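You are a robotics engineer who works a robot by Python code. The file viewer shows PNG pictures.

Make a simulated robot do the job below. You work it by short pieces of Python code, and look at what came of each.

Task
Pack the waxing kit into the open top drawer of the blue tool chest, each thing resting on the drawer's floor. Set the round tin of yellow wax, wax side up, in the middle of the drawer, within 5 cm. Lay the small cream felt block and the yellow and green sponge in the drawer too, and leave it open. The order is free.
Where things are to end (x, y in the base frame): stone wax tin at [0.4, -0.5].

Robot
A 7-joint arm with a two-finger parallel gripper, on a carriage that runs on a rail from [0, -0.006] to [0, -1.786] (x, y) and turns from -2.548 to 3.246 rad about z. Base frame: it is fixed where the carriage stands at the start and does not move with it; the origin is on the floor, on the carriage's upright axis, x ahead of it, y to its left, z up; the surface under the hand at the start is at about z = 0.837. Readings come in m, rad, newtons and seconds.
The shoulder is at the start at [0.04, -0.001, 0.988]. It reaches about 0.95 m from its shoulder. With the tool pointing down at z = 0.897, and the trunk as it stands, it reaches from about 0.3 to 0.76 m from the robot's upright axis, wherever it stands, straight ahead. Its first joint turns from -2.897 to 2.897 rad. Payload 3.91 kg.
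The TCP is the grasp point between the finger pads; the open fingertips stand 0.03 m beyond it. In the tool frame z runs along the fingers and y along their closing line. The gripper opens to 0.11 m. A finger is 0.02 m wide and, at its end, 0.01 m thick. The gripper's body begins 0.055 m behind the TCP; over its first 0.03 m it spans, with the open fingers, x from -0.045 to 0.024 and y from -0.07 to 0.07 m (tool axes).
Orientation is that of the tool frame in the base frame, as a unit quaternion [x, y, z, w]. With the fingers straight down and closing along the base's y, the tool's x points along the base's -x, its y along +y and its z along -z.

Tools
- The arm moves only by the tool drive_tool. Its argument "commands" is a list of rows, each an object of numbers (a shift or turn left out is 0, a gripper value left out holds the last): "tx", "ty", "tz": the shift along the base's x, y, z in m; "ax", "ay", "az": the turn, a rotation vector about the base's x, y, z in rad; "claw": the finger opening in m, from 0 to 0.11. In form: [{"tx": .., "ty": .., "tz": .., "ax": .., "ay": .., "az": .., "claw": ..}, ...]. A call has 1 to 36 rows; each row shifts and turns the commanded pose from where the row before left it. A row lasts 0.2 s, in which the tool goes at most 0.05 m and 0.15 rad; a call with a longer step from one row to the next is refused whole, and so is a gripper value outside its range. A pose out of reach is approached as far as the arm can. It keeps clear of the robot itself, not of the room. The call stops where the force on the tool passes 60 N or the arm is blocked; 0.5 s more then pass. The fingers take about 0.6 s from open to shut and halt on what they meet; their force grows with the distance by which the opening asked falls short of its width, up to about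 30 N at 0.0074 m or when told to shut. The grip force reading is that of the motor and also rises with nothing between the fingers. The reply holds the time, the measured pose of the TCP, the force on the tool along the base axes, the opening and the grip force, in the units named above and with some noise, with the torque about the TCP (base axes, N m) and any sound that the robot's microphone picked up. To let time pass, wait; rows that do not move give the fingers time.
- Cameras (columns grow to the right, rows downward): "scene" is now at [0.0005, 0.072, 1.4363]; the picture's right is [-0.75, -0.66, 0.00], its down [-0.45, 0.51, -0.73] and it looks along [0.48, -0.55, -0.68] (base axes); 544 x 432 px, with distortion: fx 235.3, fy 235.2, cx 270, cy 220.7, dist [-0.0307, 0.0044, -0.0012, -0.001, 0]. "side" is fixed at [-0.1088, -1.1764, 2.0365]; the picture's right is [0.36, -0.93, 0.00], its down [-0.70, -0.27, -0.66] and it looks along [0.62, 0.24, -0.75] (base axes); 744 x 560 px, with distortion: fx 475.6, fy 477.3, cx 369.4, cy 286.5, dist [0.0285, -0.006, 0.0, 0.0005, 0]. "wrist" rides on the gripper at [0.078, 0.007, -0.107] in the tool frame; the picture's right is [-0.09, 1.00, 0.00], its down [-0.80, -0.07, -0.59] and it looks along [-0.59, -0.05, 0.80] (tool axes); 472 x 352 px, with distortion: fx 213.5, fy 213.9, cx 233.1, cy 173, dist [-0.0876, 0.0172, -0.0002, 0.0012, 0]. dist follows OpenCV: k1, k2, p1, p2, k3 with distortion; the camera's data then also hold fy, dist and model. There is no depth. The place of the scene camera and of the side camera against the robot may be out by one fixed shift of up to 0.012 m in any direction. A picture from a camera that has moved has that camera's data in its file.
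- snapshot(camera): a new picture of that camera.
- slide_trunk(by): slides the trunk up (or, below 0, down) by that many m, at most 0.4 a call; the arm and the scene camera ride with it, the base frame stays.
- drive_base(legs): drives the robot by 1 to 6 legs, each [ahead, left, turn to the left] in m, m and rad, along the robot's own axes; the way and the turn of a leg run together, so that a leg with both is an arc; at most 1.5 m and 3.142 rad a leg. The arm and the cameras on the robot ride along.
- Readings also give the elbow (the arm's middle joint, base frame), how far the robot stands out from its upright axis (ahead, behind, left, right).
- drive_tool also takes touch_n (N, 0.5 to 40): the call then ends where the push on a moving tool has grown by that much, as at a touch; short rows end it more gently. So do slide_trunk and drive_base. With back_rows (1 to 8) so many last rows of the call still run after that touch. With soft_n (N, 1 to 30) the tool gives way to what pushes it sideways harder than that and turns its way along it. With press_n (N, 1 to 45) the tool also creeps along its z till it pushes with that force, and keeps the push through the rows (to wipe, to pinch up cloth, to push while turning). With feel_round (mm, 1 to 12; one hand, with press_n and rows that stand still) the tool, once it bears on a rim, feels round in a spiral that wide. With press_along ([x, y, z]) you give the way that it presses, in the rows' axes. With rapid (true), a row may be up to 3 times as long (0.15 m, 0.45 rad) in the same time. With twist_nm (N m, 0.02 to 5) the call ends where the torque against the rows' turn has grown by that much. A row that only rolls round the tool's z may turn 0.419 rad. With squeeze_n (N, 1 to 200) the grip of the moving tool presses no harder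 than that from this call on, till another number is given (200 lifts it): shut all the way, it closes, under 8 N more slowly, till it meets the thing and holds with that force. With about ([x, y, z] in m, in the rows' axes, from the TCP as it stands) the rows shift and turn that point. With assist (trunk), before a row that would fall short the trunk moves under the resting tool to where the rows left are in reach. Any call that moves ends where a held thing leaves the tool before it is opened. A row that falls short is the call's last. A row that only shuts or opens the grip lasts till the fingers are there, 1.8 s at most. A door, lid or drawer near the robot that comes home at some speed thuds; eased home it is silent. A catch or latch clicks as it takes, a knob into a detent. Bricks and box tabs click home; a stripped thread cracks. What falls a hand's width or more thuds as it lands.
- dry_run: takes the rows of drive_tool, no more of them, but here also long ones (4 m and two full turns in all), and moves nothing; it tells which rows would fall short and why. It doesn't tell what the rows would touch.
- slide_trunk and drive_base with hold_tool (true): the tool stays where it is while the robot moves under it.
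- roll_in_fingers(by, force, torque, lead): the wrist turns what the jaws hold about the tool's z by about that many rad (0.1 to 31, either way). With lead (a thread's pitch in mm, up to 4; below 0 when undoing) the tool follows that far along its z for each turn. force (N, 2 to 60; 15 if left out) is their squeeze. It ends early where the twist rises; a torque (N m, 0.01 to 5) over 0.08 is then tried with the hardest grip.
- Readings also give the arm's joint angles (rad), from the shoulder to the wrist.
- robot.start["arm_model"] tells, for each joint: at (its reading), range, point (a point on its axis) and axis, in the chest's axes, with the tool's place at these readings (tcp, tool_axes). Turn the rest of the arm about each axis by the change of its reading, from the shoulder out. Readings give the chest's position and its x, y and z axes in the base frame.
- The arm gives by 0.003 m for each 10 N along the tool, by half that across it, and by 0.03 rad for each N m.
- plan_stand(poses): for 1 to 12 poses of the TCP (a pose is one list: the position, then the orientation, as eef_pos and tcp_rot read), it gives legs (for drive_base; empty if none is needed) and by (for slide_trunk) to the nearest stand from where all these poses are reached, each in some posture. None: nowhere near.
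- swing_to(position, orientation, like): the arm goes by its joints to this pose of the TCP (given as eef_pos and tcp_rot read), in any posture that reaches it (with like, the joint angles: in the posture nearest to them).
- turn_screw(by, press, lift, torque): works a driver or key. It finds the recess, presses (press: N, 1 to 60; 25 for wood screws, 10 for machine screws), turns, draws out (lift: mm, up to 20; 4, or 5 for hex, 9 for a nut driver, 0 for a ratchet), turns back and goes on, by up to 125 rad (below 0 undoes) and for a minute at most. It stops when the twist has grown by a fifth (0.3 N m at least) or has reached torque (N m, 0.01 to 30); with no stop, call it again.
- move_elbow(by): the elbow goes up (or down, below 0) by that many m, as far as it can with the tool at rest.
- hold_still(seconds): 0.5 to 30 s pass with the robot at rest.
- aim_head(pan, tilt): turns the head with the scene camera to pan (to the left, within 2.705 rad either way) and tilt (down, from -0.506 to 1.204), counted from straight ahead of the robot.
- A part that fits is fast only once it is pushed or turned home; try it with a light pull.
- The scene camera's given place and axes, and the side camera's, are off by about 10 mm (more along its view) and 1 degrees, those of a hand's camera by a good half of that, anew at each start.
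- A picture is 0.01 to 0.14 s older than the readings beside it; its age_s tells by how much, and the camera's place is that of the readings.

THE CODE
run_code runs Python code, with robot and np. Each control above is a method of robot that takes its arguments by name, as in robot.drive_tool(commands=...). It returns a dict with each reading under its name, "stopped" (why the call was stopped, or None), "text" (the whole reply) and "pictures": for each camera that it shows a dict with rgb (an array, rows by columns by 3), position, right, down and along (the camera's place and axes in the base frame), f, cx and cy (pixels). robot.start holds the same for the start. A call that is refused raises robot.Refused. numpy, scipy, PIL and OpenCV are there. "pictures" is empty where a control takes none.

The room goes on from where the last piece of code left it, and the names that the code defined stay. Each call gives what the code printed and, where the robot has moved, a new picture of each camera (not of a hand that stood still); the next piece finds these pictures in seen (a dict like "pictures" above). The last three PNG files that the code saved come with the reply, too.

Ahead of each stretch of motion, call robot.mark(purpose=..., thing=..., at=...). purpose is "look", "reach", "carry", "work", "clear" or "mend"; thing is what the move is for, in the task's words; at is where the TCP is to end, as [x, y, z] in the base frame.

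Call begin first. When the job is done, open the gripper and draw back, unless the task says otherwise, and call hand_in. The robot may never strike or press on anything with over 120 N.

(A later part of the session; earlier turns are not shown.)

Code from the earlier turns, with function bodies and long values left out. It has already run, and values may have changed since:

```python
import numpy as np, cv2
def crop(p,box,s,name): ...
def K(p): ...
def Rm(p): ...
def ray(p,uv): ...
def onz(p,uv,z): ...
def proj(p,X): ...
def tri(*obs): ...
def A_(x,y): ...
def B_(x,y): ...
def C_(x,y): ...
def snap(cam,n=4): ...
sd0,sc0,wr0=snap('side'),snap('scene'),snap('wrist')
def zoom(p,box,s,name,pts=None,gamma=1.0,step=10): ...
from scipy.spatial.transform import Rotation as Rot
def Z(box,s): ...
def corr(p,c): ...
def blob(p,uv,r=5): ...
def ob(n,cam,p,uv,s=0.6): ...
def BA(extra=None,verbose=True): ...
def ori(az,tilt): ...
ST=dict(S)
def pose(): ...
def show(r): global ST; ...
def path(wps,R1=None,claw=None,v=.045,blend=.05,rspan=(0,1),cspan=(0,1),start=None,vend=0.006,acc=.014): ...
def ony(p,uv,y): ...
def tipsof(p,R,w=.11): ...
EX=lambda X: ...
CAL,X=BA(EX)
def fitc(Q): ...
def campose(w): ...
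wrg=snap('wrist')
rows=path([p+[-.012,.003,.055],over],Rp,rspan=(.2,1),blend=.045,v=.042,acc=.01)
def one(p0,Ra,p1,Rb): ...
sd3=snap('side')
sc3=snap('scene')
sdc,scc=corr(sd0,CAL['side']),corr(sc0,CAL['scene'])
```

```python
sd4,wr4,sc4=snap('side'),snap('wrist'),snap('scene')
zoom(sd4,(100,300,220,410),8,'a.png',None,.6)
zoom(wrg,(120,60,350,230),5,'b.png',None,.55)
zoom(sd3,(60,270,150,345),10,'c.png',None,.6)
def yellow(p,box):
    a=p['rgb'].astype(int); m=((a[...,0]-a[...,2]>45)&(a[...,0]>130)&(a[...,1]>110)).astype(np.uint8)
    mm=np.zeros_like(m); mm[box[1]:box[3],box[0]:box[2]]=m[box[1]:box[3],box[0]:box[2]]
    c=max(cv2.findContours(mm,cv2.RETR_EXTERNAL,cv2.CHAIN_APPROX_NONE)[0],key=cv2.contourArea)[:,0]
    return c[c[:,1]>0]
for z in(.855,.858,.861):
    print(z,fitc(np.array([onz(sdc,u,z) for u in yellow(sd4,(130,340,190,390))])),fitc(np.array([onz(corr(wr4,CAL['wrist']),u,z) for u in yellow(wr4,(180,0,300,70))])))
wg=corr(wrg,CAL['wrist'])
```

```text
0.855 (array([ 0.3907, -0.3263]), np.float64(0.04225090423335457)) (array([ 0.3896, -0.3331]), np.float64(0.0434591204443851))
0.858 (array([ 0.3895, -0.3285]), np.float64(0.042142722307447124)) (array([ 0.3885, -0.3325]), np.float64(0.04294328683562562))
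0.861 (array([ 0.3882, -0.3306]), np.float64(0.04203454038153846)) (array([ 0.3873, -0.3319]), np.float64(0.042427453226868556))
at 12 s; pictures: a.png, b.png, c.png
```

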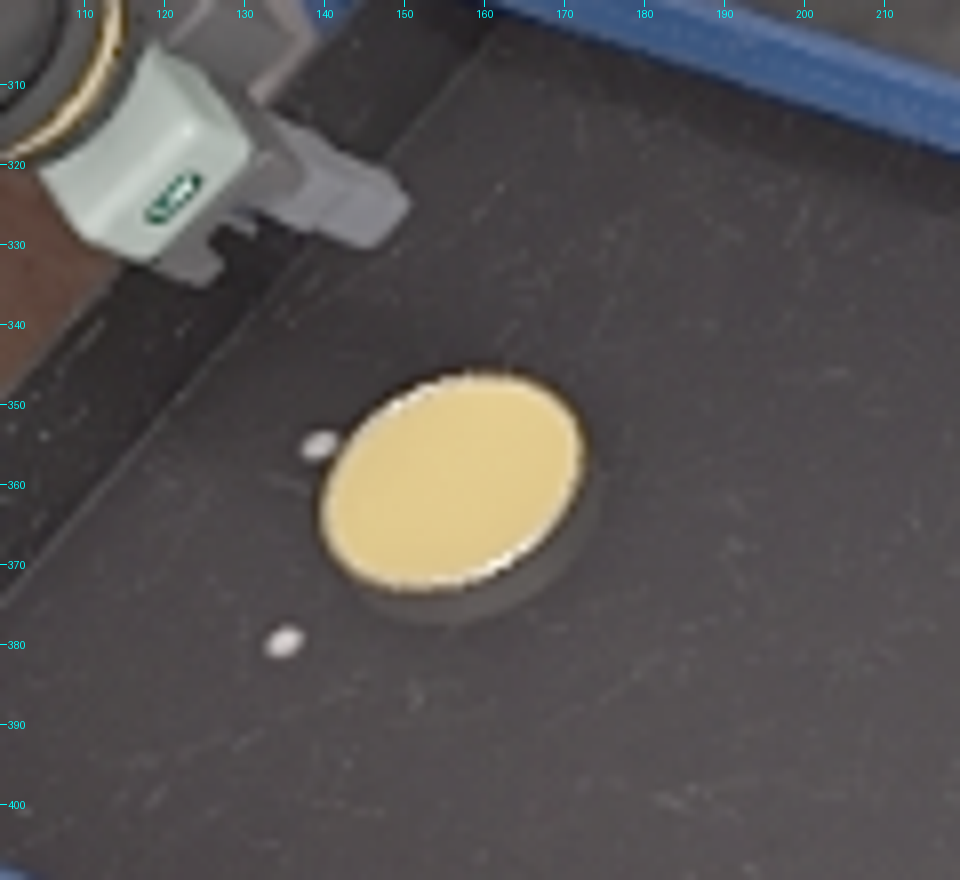

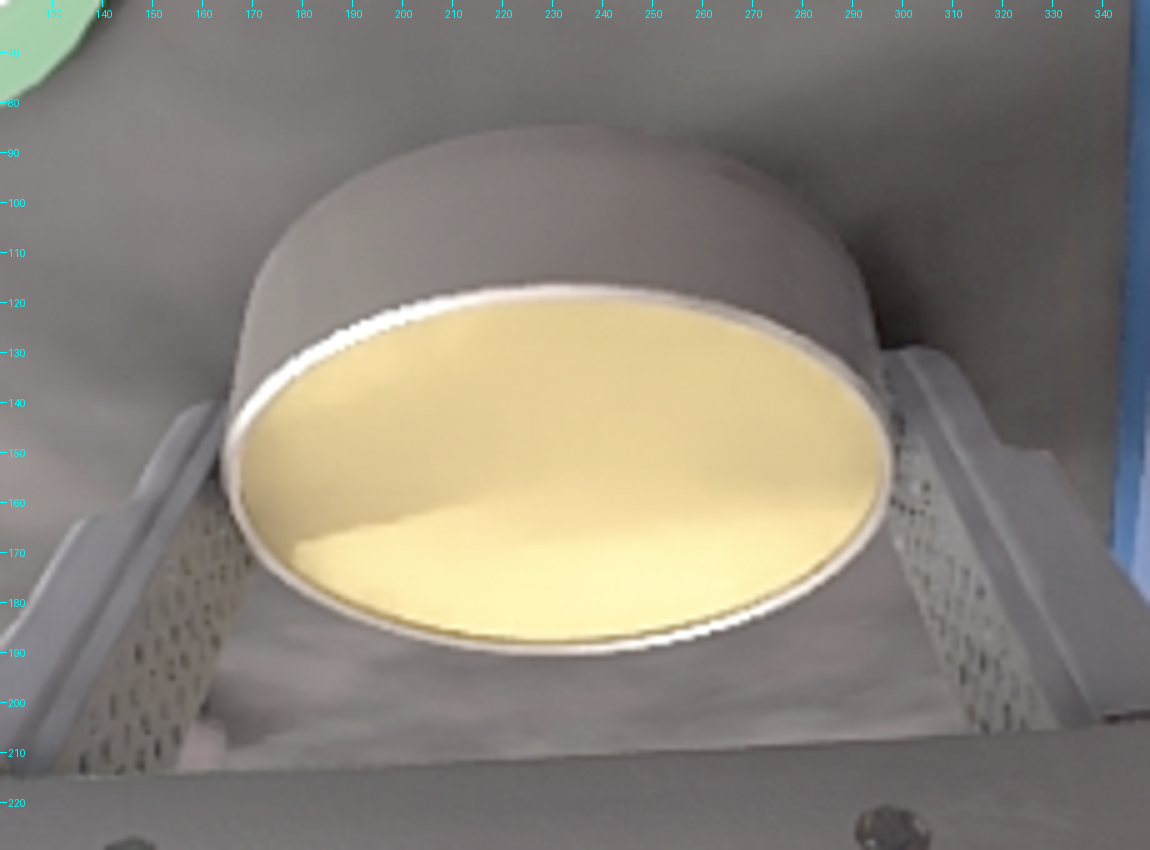

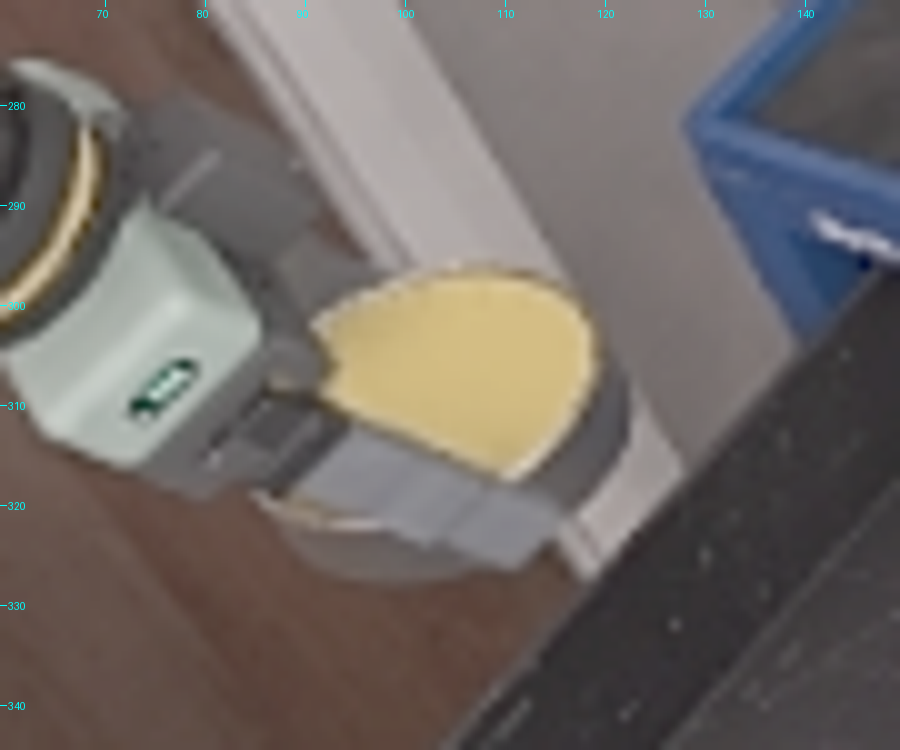

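```python
G2=np.array([.388,-.3315,.871]); Rv=ori(-28,0)
robot.mark(purpose='mend',thing='round tin of yellow wax',at=G2.tolist())
rows=path([G2+[0,0,.07],G2],Rv,claw=.11,rspan=(0,.62),v=.03,vend=.004,acc=.012,start=campose(wr4))
t=robot.dry_run(commands=rows)['text']; print(len(rows),t)
if 'every row' in t:
    r=show(robot.drive_tool(commands=rows,squeeze_n=200))
    wr5=snap('wrist'); w5=corr(wr5,CAL['wrist']); print(campose(wr5)[0])
    for z in(.858,.861,.864): print(z,fitc(np.array([onz(w5,u,z) for u in yellow(wr5,(140,60,330,210))])))
    zoom(wr5,(120,60,350,230),4,'b.png',None,.55)
```

```text
9 every row is in reach
{'stopped': None, 'clock': 14.1, 'eef_pos': [0.3869, -0.3312, 0.8721], 'tcp_rot': [0.241, 0.97, 0.001, 0.0], 'ft_force': [0.3, -0.4, 0.5], 'wrist_torque': [-0.03, 0.06, 0.0], 'width': 0.1103, 'finger_force': 0.1, 'joint angles': [0.49, 0.305, -0.026, 2.185, 0.017, 0.651, -0.04], 'elbow': [0.1713, -0.2061, 1.3382], 'robot x, y, heading': [0.0025, -0.1365, 0.001], 'trunk travel left (down, up)': [-0.433, 0.157]}
["joints allow a turn about the tool's z of: [4.014, -4.014]"]
[ 0.3869 -0.332   0.8704]
0.858 (array([ 0.3882, -0.3331]), np.float64(0.044061989314897854))
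0.861 (array([ 0.3866, -0.3319]), np.float64(0.0429618867490966))
0.864 (array([ 0.3849, -0.3308]), np.float64(0.0418617841832953))
at 14 s; pictures: scene, wrist, side, b.png
```

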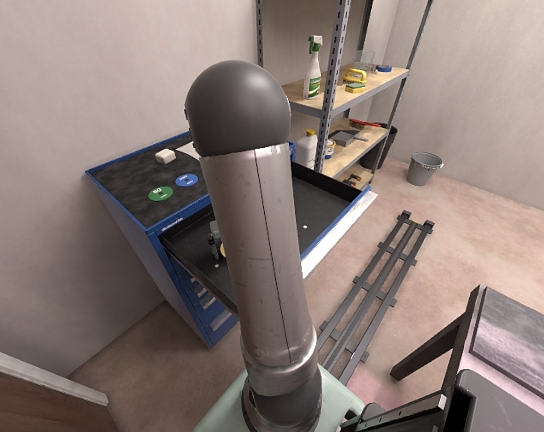

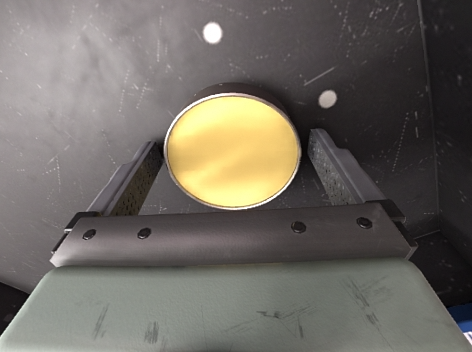

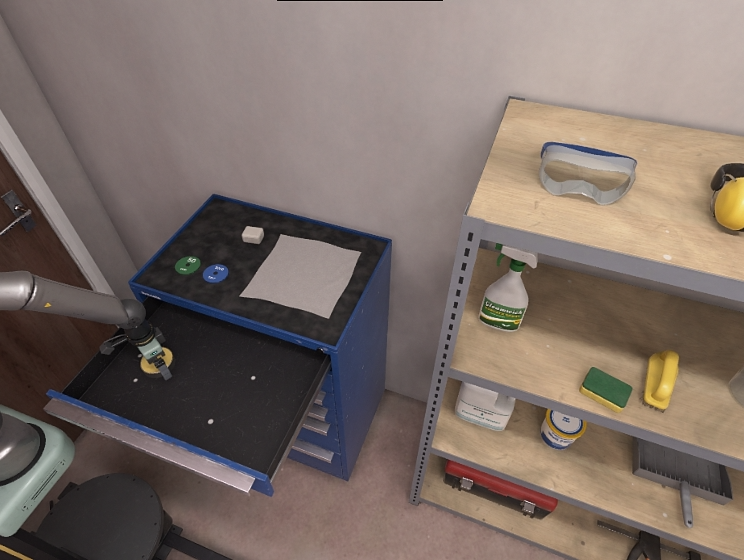

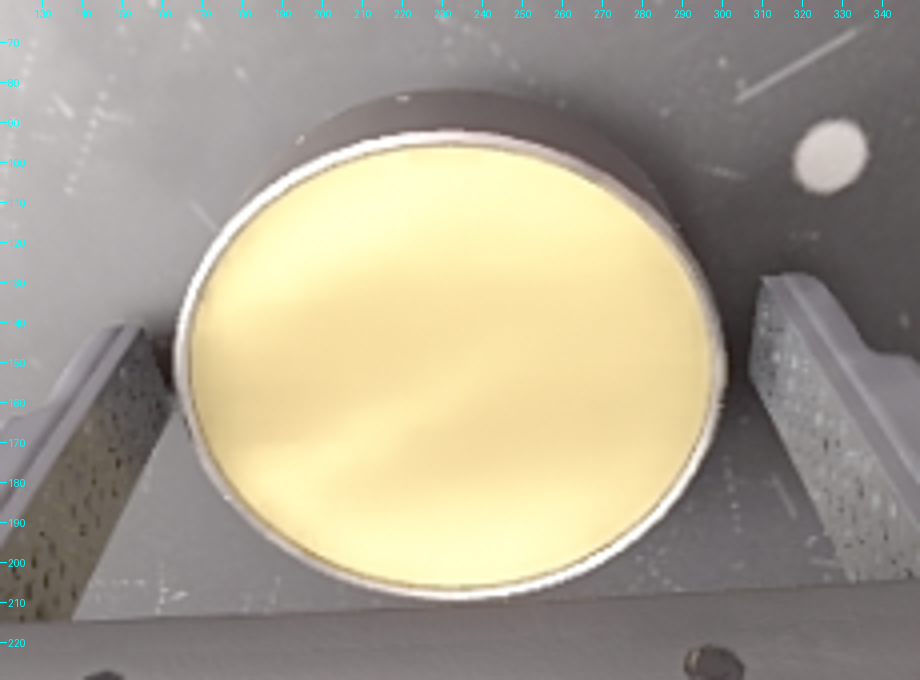

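```python
r=show(robot.drive_tool(commands=[{'claw':0.0}]))
assert .085<r['width']<.094
p=campose(wr5)[0]; T=np.array([.400,-.499,p[2]])
robot.mark(purpose='carry',thing='round tin of yellow wax',at=T.tolist())
rows=path([p+[0,0,.022],T+[0,0,.022],T+[0,0,.005]],v=.03,blend=.03,acc=.008,vend=.004,start=(p,pose()[1]))
r=show(robot.drive_tool(commands=rows))
assert r['stopped'] is None
r=show(robot.drive_tool(commands=[{'tz':-.002}]*5,touch_n=3))
```

```text
{'stopped': None, 'clock': 15.0, 'eef_pos': [0.3869, -0.3311, 0.8721], 'tcp_rot': [0.241, 0.97, 0.001, 0.0], 'ft_force': [-0.1, -0.4, 0.4], 'wrist_torque': [0.02, -0.01, 0.05], 'width': 0.0887, 'finger_force': 30.0, 'joint angles': [0.49, 0.305, -0.026, 2.185, 0.017, 0.651, -0.04], 'elbow': [0.1713, -0.2061, 1.3382], 'robot x, y, heading': [0.0025, -0.1365, 0.001], 'trunk travel left (down, up)': [-0.433, 0.157]}
['mean force: [0.14, 0.16, 0.11]', "joints allow a turn about the tool's z of: [4.014, -4.014]"]
{'stopped': None, 'clock': 17.7, 'eef_pos': [0.4017, -0.5009, 0.8737], 'tcp_rot': [0.241, 0.97, 0.001, 0.0], 'ft_force': [0.0, 0.2, -1.3], 'wrist_torque': [-0.03, 0.01, 0.0], 'width': 0.0887, 'finger_force': 29.8, 'joint angles': [0.73, 0.531, -0.08, 1.794, 0.059, 0.82, -0.351], 'elbow': [0.2048, -0.2888, 1.3016], 'robot x, y, heading': [0.0025, -0.1365, 0.001], 'trunk travel left (down, up)': [-0.433, 0.157]}
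["joints allow a turn about the tool's z of: [4.189, -3.491]"]
{'stopped': "stopped in row 4: the force on the tool changed by as much as was asked; the commanded pose now lies on the row's line, as far along as the tool got", 'clock': 19.0, 'eef_pos': [0.4012, -0.5004, 0.8712], 'tcp_rot': [0.241, 0.97, 0.001, 0.0], 'ft_force': [-0.4, -0.6, 0.2], 'wrist_torque': [0.06, -0.02, -0.03], 'width': 0.0887, 'finger_force': 30.7, 'joint angles': [0.73, 0.534, -0.08, 1.798, 0.059, 0.813, -0.353], 'elbow': [0.2045, -0.289, 1.2958], 'robot x, y, heading': [0.0025, -0.1365, 0.001], 'trunk travel left (down, up)': [-0.433, 0.157]}
["joints allow a turn about the tool's z of: [4.189, -3.491]", "stopped in row 4: the force on the tool changed by as much as was asked; the commanded pose now lies on the row's line, as far along as the tool got"]
at 19 s; pictures: scene, wrist, side
```

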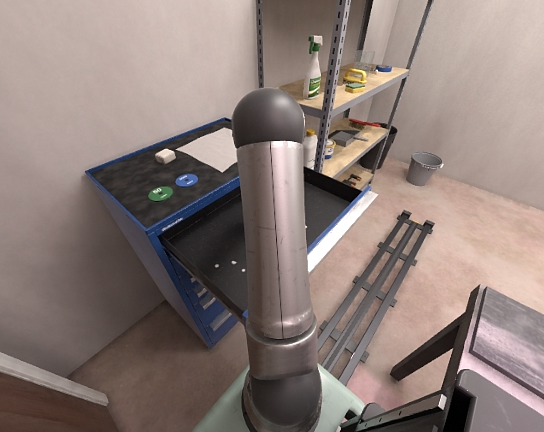

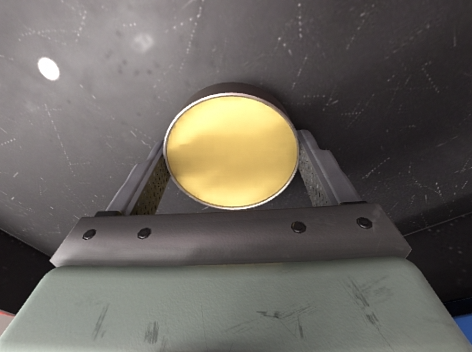

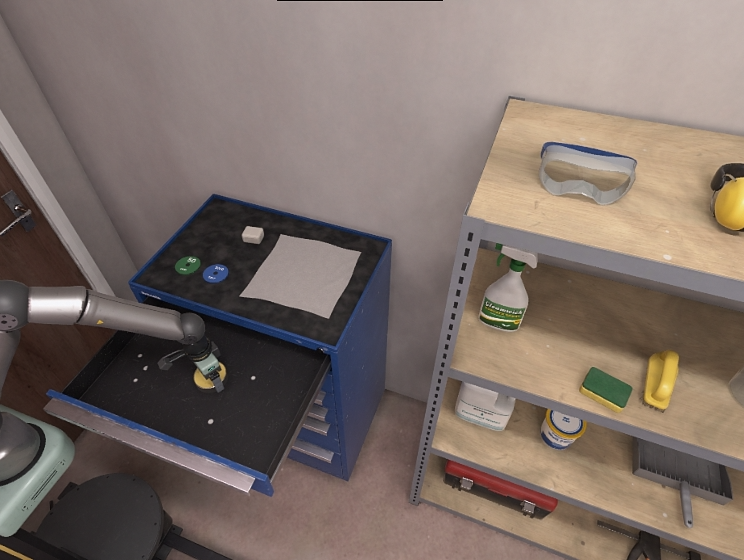

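```python
p,R=pose(); Rb=ori(12,32); zb_=Rb.apply([0,0,1])
way=np.array([.69,-.44,1.075])
rows=path([p+[0,0,.205],way],Rb,rspan=(.2,1),blend=.1,v=.045)
t=robot.dry_run(commands=rows)['text']; print(len(rows),t); assert 'every row' in t
robot.mark(purpose='clear',thing='round tin of yellow wax',at=p.tolist())
r=show(robot.drive_tool(commands=[{'claw':.11}]))
robot.mark(purpose='reach',thing='small cream felt block',at=[.837,-.41,.994])
r=show(robot.drive_tool(commands=rows))
wr6=snap('wrist')
```

```text
14 every row is in reach
{'stopped': None, 'clock': 19.5, 'eef_pos': [0.4012, -0.5004, 0.8711], 'tcp_rot': [0.241, 0.97, 0.001, 0.0], 'ft_force': [-0.1, 0.6, -0.3], 'wrist_torque': [0.01, 0.01, 0.01], 'width': 0.1095, 'finger_force': 0.0, 'joint angles': [0.73, 0.534, -0.08, 1.798, 0.059, 0.813, -0.353], 'elbow': [0.2038, -0.2876, 1.2954], 'robot x, y, heading': [0.0025, -0.1365, 0.001], 'trunk travel left (down, up)': [-0.433, 0.157]}
['mean force: [0.16, 0.51, -0.02]', "joints allow a turn about the tool's z of: [4.189, -3.491]"]
{'stopped': None, 'clock': 22.7, 'eef_pos': [0.69, -0.4378, 1.0775], 'tcp_rot': [-0.1, 0.957, 0.028, 0.272], 'ft_force': [0.2, 0.5, 0.8], 'wrist_torque': [0.05, 0.0, -0.03], 'width': 0.1095, 'finger_force': 0.1, 'joint angles': [0.632, 0.698, 0.185, 0.997, 0.274, 1.044, -0.812], 'elbow': [0.2645, -0.2907, 1.2526], 'robot x, y, heading': [0.0025, -0.1365, 0.001], 'trunk travel left (down, up)': [-0.433, 0.157]}
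["joints allow a turn about the tool's z of: [4.014, -2.618]"]
at 23 s; pictures: scene, wrist, side
```

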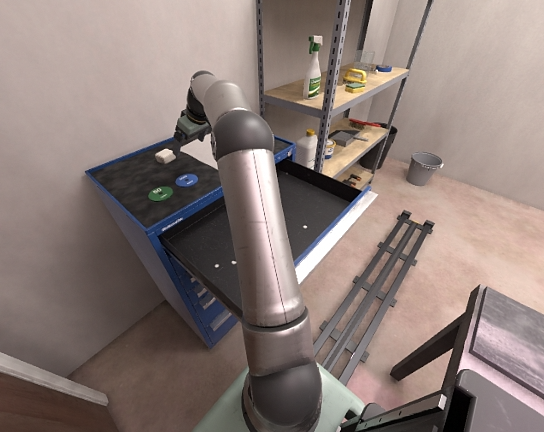

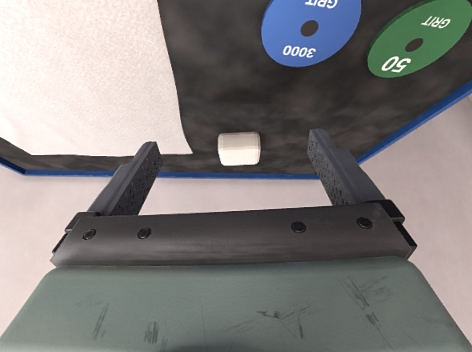

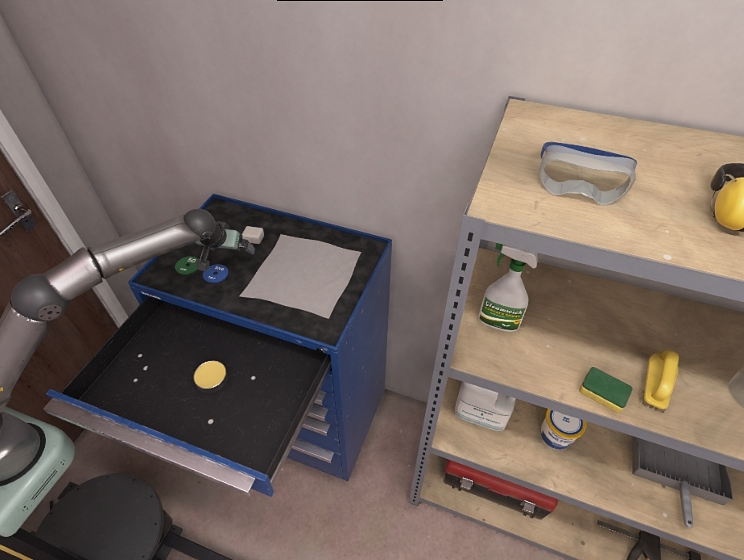

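```python
r=show(robot.drive_base(legs=[[0,-.37,0]],hold_tool=True))
wr7,sc7,sd7=snap('wrist'),snap('scene'),snap('side')
def box(c,L,W,H,yaw):
    Rz=Rot.from_euler('z',yaw,degrees=True); return [np.array(c)+Rz.apply([a*L/2,b*W/2,h*H]) for h in(0,1) for a,b in[(-1,-1),(-1,1),(1,1),(1,-1)]]
B=box([.846,-.408,.9605],.05,.057,.03,12)
zoom(wr7,(170,100,310,200),7,'a.png',proj(corr(wr7,CAL['wrist']),B),1.2)
zoom(sd7,(225,210,285,260),12,'b.png',proj(sdc,B),1)
```

```text
{'stopped': None, 'clock': 30.7, 'eef_pos': [0.6898, -0.443, 1.077], 'tcp_rot': [-0.099, 0.957, 0.027, 0.273], 'ft_force': [-0.1, 0.2, 0.0], 'wrist_torque': [0.0, 0.01, 0.01], 'width': 0.1095, 'finger_force': 0.0, 'joint angles': [0.0, 0.422, 0.115, 1.443, 0.017, 0.726, -0.126], 'elbow': [0.2291, -0.5053, 1.321], 'robot x, y, heading': [-0.0026, -0.5069, -0.002], 'trunk travel left (down, up)': [-0.433, 0.157]}
[]
at 31 s; pictures: scene, wrist, side, a.png, b.png
```

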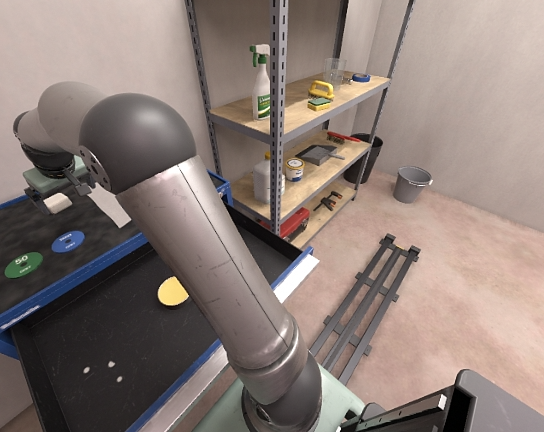

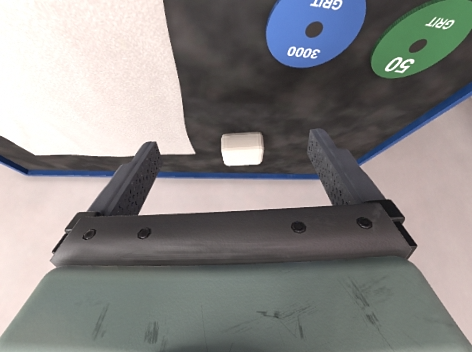

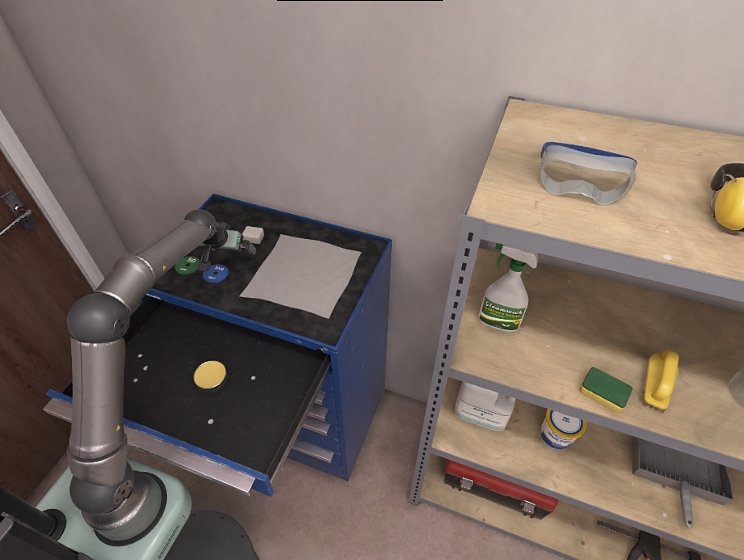

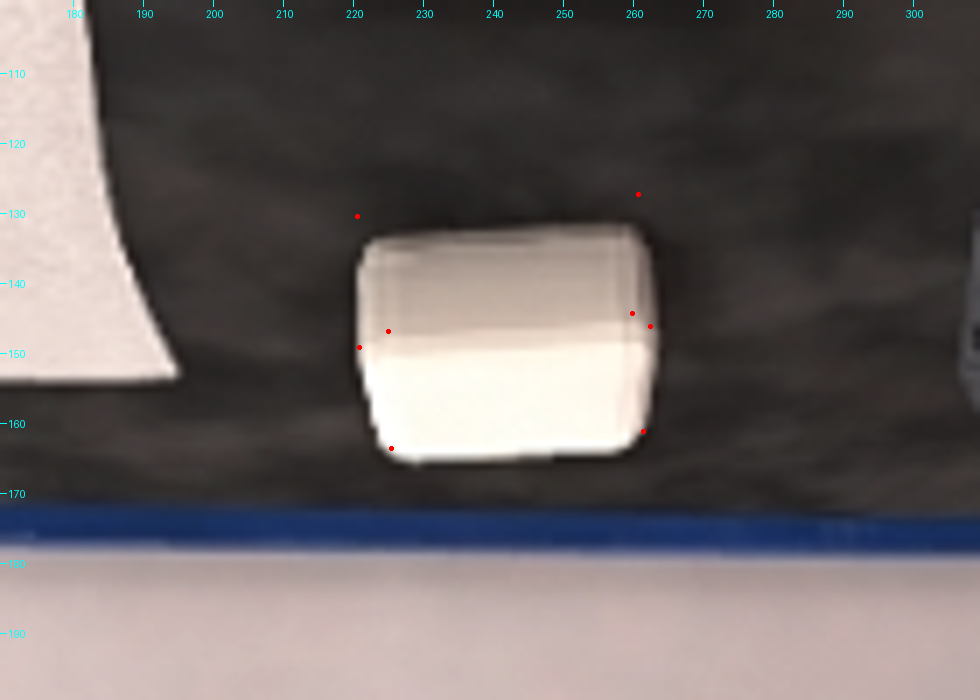

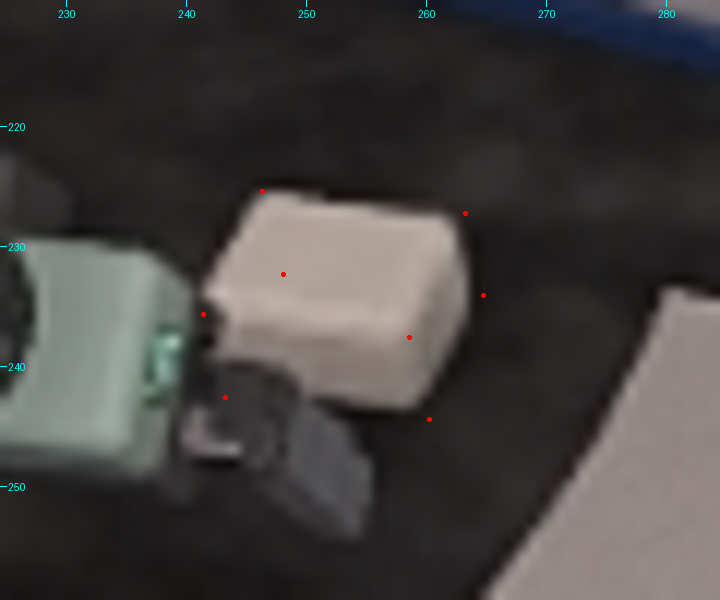

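```python
Gb=np.array([.848,-.407,.978])-.0206*zb_
robot.mark(purpose='reach',thing='small cream felt block',at=Gb.tolist())
rows=path([Gb-.06*zb_,Gb],Rb,claw=.088,v=.035,blend=.05,vend=.004,acc=.012,start=campose(wr7))
t=robot.dry_run(commands=rows)['text']; print(len(rows),t); assert 'every row' in t
r=show(robot.drive_tool(commands=rows))
wr8,sd8=snap('wrist'),snap('side'); print(Gb,campose(wr8)[0])
B=box([.848,-.407,.9615],.05,.057,.03,12)
zoom(wr8,(140,80,330,220),5,'a.png',proj(corr(wr8,CAL['wrist']),B),.8)
zoom(sd8,(205,190,295,265),10,'b.png',None,.8)
```

```text
9 every row is in reach
{'stopped': None, 'clock': 33.0, 'eef_pos': [0.8375, -0.4087, 0.9952], 'tcp_rot': [-0.1, 0.957, 0.028, 0.271], 'ft_force': [0.2, -0.1, 0.3], 'wrist_torque': [-0.02, -0.02, -0.03], 'width': 0.0875, 'finger_force': 0.1, 'joint angles': [-0.086, 0.969, 0.086, 0.716, -0.03, 0.906, -0.084], 'elbow': [0.3716, -0.4776, 1.1707], 'robot x, y, heading': [-0.0026, -0.507, -0.002], 'trunk travel left (down, up)': [-0.433, 0.157]}
["joints allow a turn about the tool's z of: [3.316, -3.142]"]
[ 0.8373 -0.4093  0.9955] [ 0.8373 -0.4075  0.9951]
at 33 s; pictures: scene, wrist, side, a.png, b.png
```

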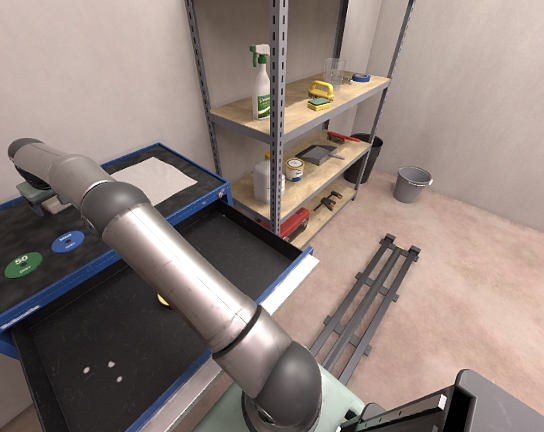

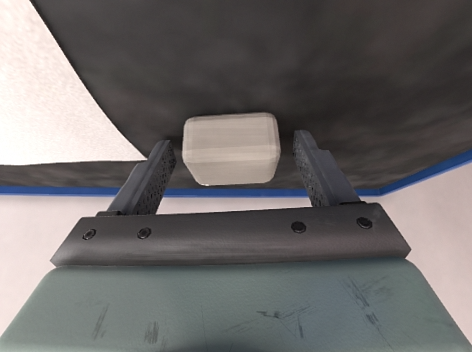

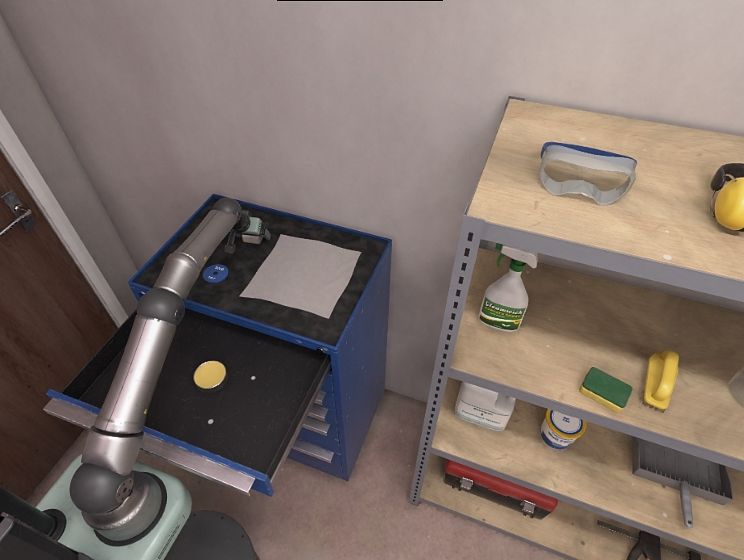

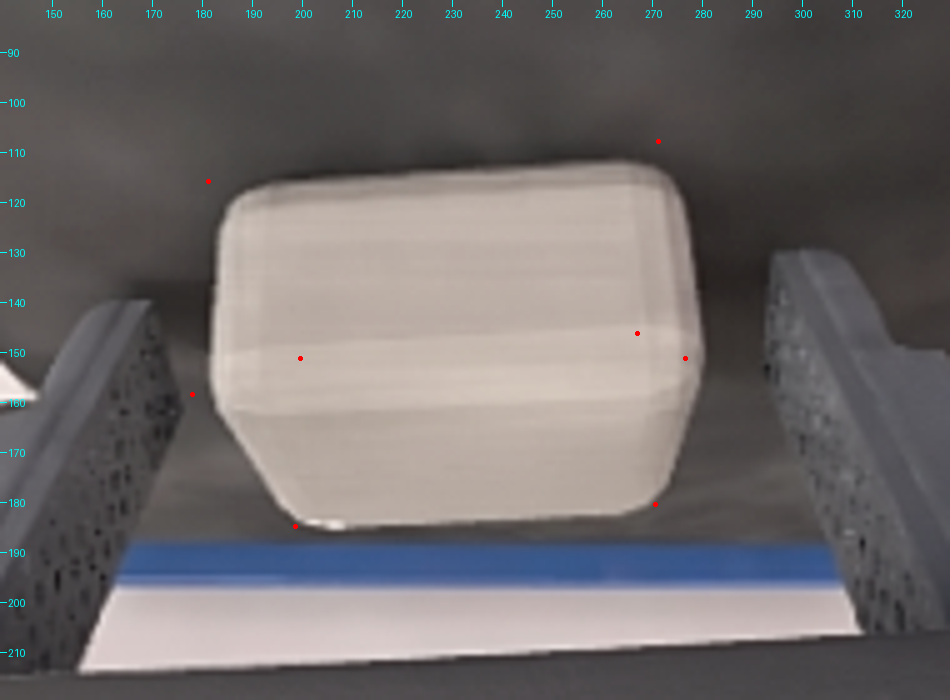

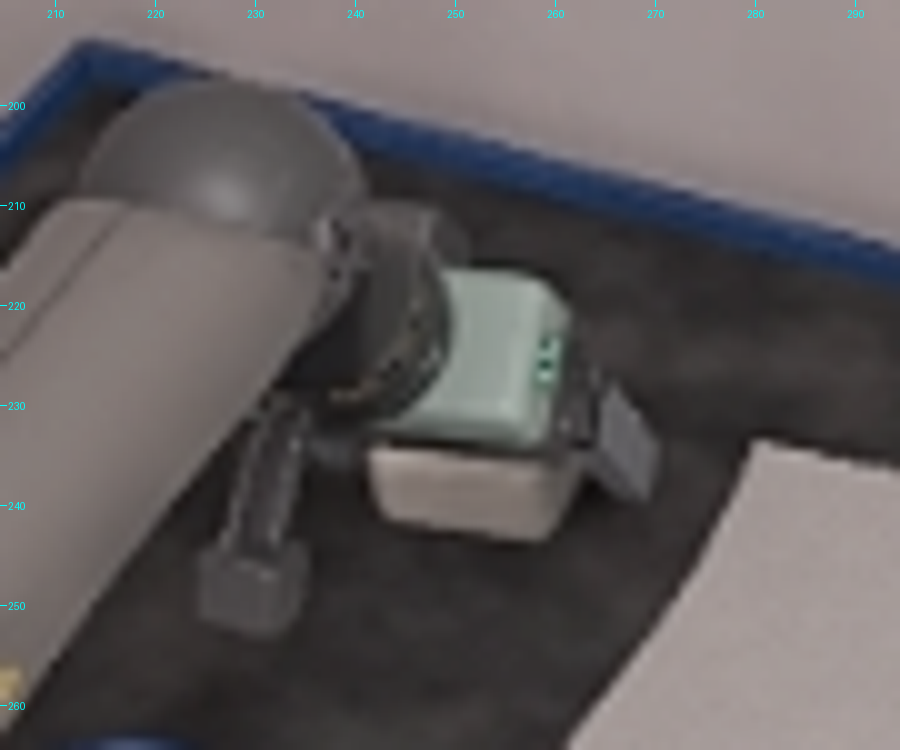

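```python
r=show(robot.drive_tool(commands=[{'claw':0.0}]))
p,R=pose(); Tb=np.array([.42,-.34,.8707]); Rb2=ori(15,32)
rows=path([p+[-.025,-.003,.055],[Tb[0],Tb[1],1.045],Tb+[0,0,.008]],Rb2,v=.04,blend=.07,acc=.01,vend=.004)
print(len(rows),robot.dry_run(commands=rows+[{'tz':-.015}])['text'])
```

```text
{'stopped': None, 'clock': 34.9, 'eef_pos': [0.8357, -0.4077, 0.9979], 'tcp_rot': [-0.102, 0.956, 0.028, 0.274], 'ft_force': [0.7, -1.0, 4.3], 'wrist_torque': [0.03, -0.04, -0.03], 'width': 0.0173, 'finger_force': 29.7, 'joint angles': [-0.082, 0.963, 0.091, 0.723, -0.026, 0.899, -0.093], 'elbow': [0.3724, -0.4818, 1.1743], 'robot x, y, heading': [-0.0026, -0.507, -0.002], 'trunk travel left (down, up)': [-0.433, 0.157]}
['mean force: [-0.1, 0.02, 2.64]', "joints allow a turn about the tool's z of: [3.316, -3.142]"]
19 every row is in reach
at 35 s; pictures: scene, wrist, side
```

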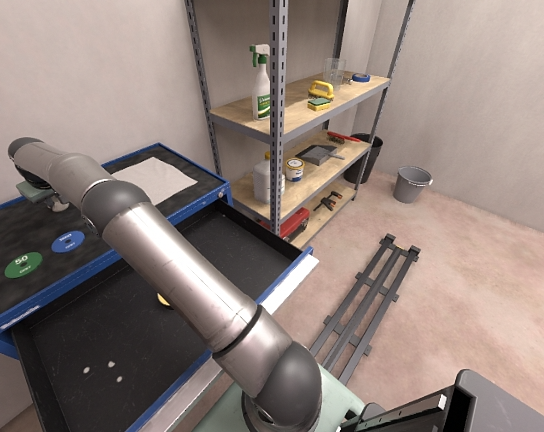

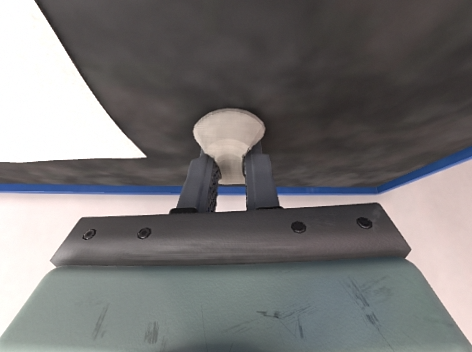

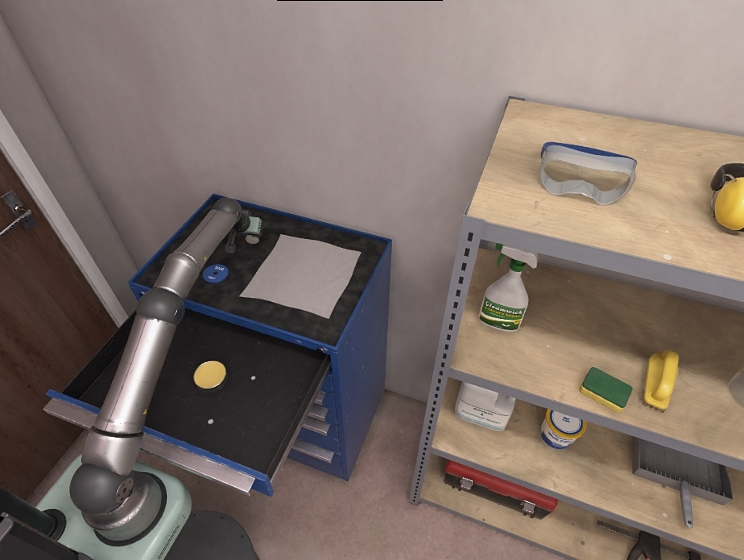

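```python
r=show(robot.drive_tool(commands=[{'claw':0.035}]))
wr9=snap('wrist'); zoom(wr9,(140,80,330,220),5,'a.png',None,.8)
```

```text
{'stopped': None, 'clock': 36.0, 'eef_pos': [0.8353, -0.4078, 0.999], 'tcp_rot': [-0.103, 0.956, 0.03, 0.273], 'ft_force': [0.0, 0.1, 0.4], 'wrist_torque': [-0.02, 0.01, 0.02], 'width': 0.0367, 'finger_force': 4.8, 'joint angles': [-0.082, 0.962, 0.091, 0.721, -0.026, 0.904, -0.093], 'elbow': [0.3719, -0.4815, 1.1776], 'robot x, y, heading': [-0.0026, -0.507, -0.002], 'trunk travel left (down, up)': [-0.433, 0.157]}
['mean force: [-0.03, 0.01, 1.07]', "joints allow a turn about the tool's z of: [3.316, -3.142]"]
at 36 s; pictures: scene, wrist, side, a.png
```

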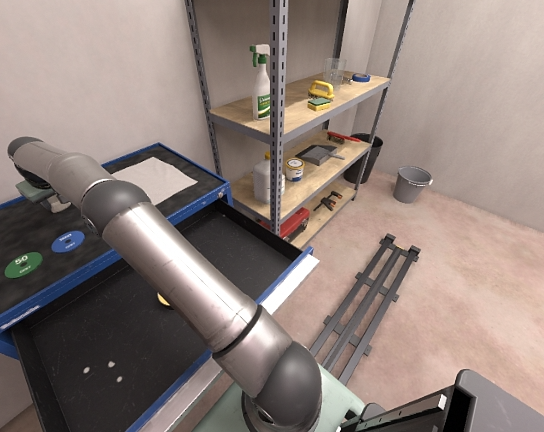

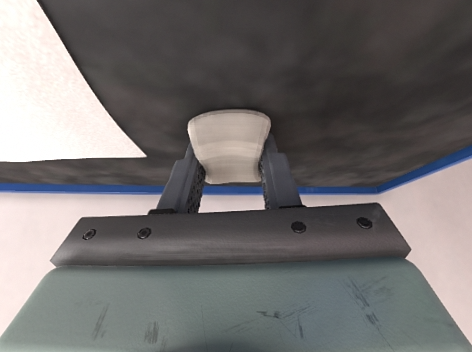

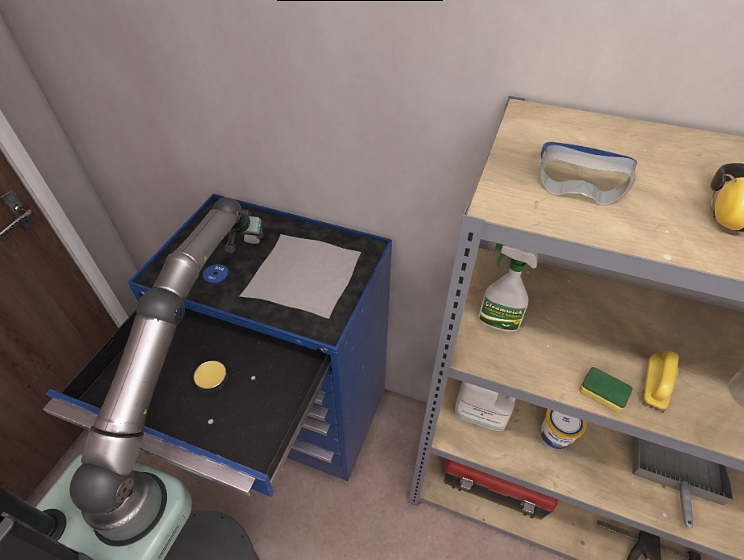

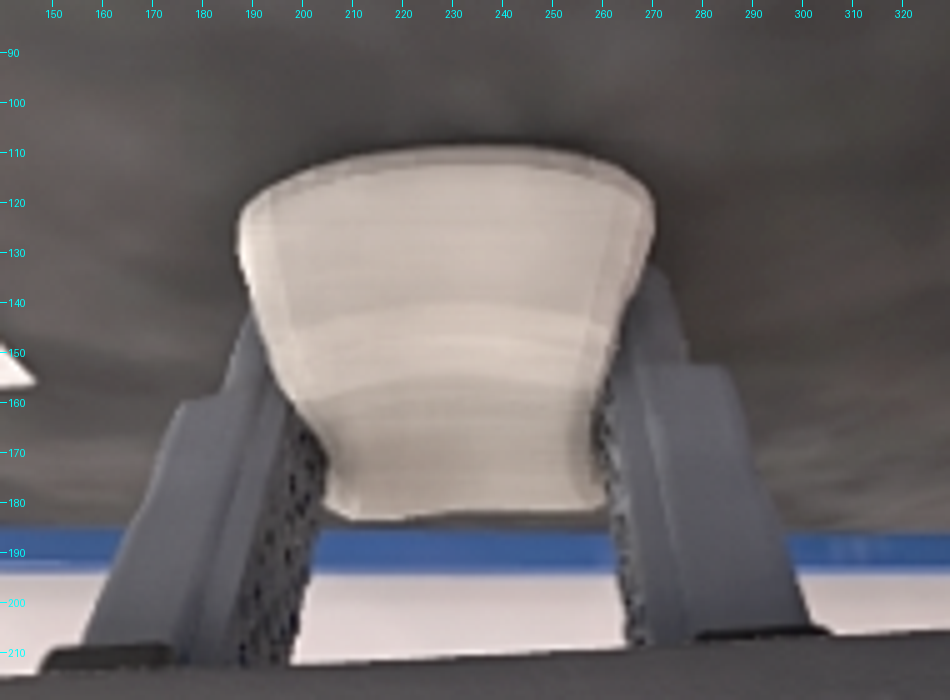

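```python
p,R=pose(); Tb=np.array([.42,-.34,.873])
rows=path([p+[-.025,-.003,.052],[Tb[0],Tb[1],1.045],Tb+[0,0,.005]],Rb2,v=.04,blend=.07,acc=.01,vend=.004)
robot.mark(purpose='carry',thing='small cream felt block',at=Tb.tolist())
r=show(robot.drive_tool(commands=rows))
wr10=snap('wrist'); print(campose(wr10)[0]); zoom(wr10,(140,80,330,220),5,'a.png',None,.8)
```

```text
{'stopped': None, 'clock': 40.5, 'eef_pos': [0.4203, -0.3396, 0.8769], 'tcp_rot': [-0.123, 0.953, 0.036, 0.274], 'ft_force': [0.1, 0.3, 0.3], 'wrist_torque': [-0.01, 0.0, 0.0], 'width': 0.0365, 'finger_force': 7.4, 'joint angles': [-0.335, 0.199, 0.148, 2.47, -2.068, 0.161, 2.248], 'elbow': [0.1456, -0.4657, 1.3514], 'robot x, y, heading': [-0.0026, -0.507, -0.002], 'trunk travel left (down, up)': [-0.433, 0.157]}
["joints allow a turn about the tool's z of: [0.873, -5.934]"]
[ 0.4195 -0.3406  0.8762]
at 41 s; pictures: scene, wrist, side, a.png
```

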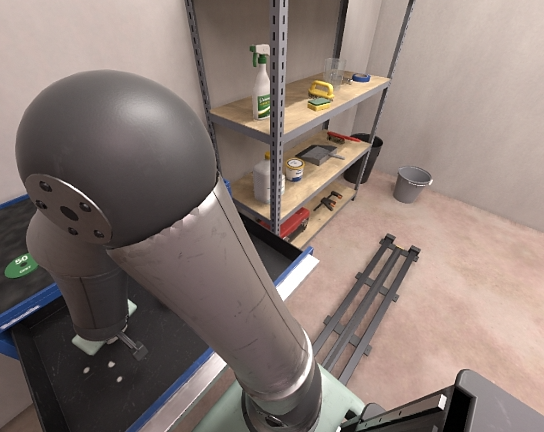

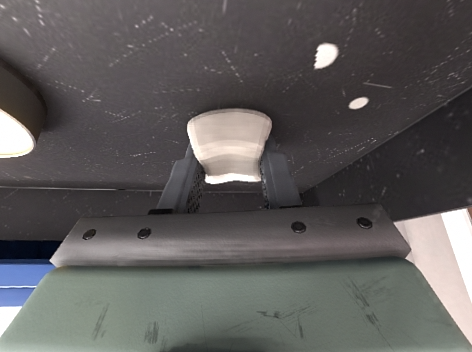

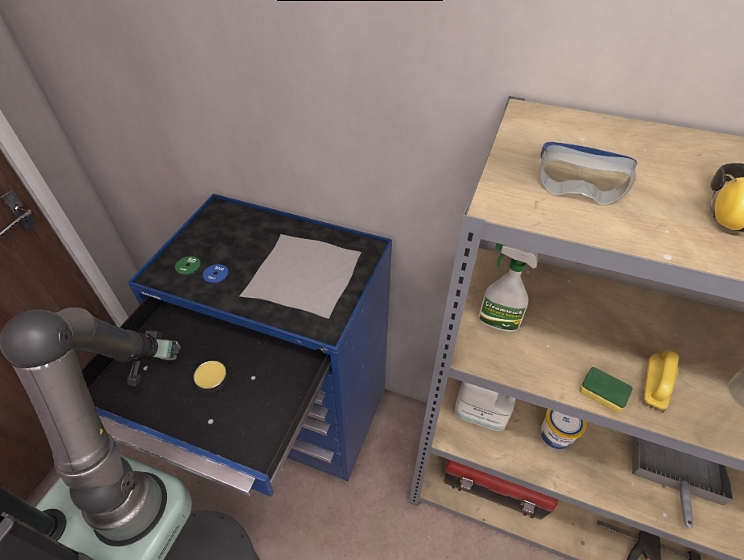

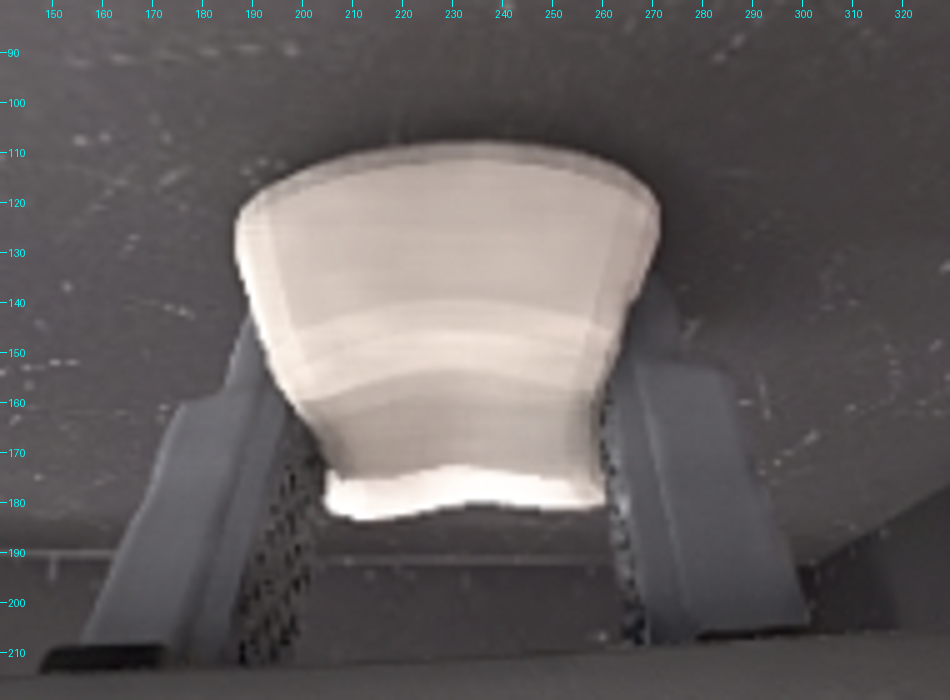

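```python
r=show(robot.drive_tool(commands=[{'tz':-.002},{'tz':-.0015}]))
robot.mark(purpose='clear',thing='small cream felt block',at=r['eef_pos'])
r=show(robot.drive_tool(commands=[{'claw':.095}]))
sc9=snap('scene')
SP=box([.612,-1.483,1.0225],.065,.095,.03,-16)
zoom(sc9,(280,65,360,135),12,'a.png',proj(corr(sc9,CAL['scene']),SP),1)
zoom(sd0,(565,335,705,440),8,'b.png',proj(sdc,SP),1)
```

```text
{'stopped': None, 'clock': 41.1, 'eef_pos': [0.4232, -0.34, 0.8728], 'tcp_rot': [-0.122, 0.953, 0.036, 0.274], 'ft_force': [-0.4, -0.9, 3.6], 'wrist_torque': [-0.01, 0.0, 0.0], 'width': 0.0369, 'finger_force': 7.7, 'joint angles': [-0.309, 0.213, 0.175, 2.47, -2.112, 0.173, 2.292], 'elbow': [0.1498, -0.4693, 1.3548], 'robot x, y, heading': [-0.0026, -0.507, -0.002], 'trunk travel left (down, up)': [-0.433, 0.157]}
["joints allow a turn about the tool's z of: [0.873, -5.934]"]
{'stopped': None, 'clock': 41.9, 'eef_pos': [0.421, -0.339, 0.8718], 'tcp_rot': [-0.121, 0.954, 0.036, 0.273], 'ft_force': [-0.3, -0.2, 0.0], 'wrist_torque': [-0.01, -0.01, 0.02], 'width': 0.0948, 'finger_force': 0.0, 'joint angles': [-0.302, 0.215, 0.183, 2.471, -2.124, 0.176, 2.304], 'elbow': [0.1502, -0.4687, 1.3502], 'robot x, y, heading': [-0.0026, -0.507, -0.002], 'trunk travel left (down, up)': [-0.433, 0.157]}
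['mean force: [0.02, -0.28, 0.65]', "joints allow a turn about the tool's z of: [0.873, -5.934]"]
at 42 s; pictures: scene, wrist, side, a.png, b.png
```

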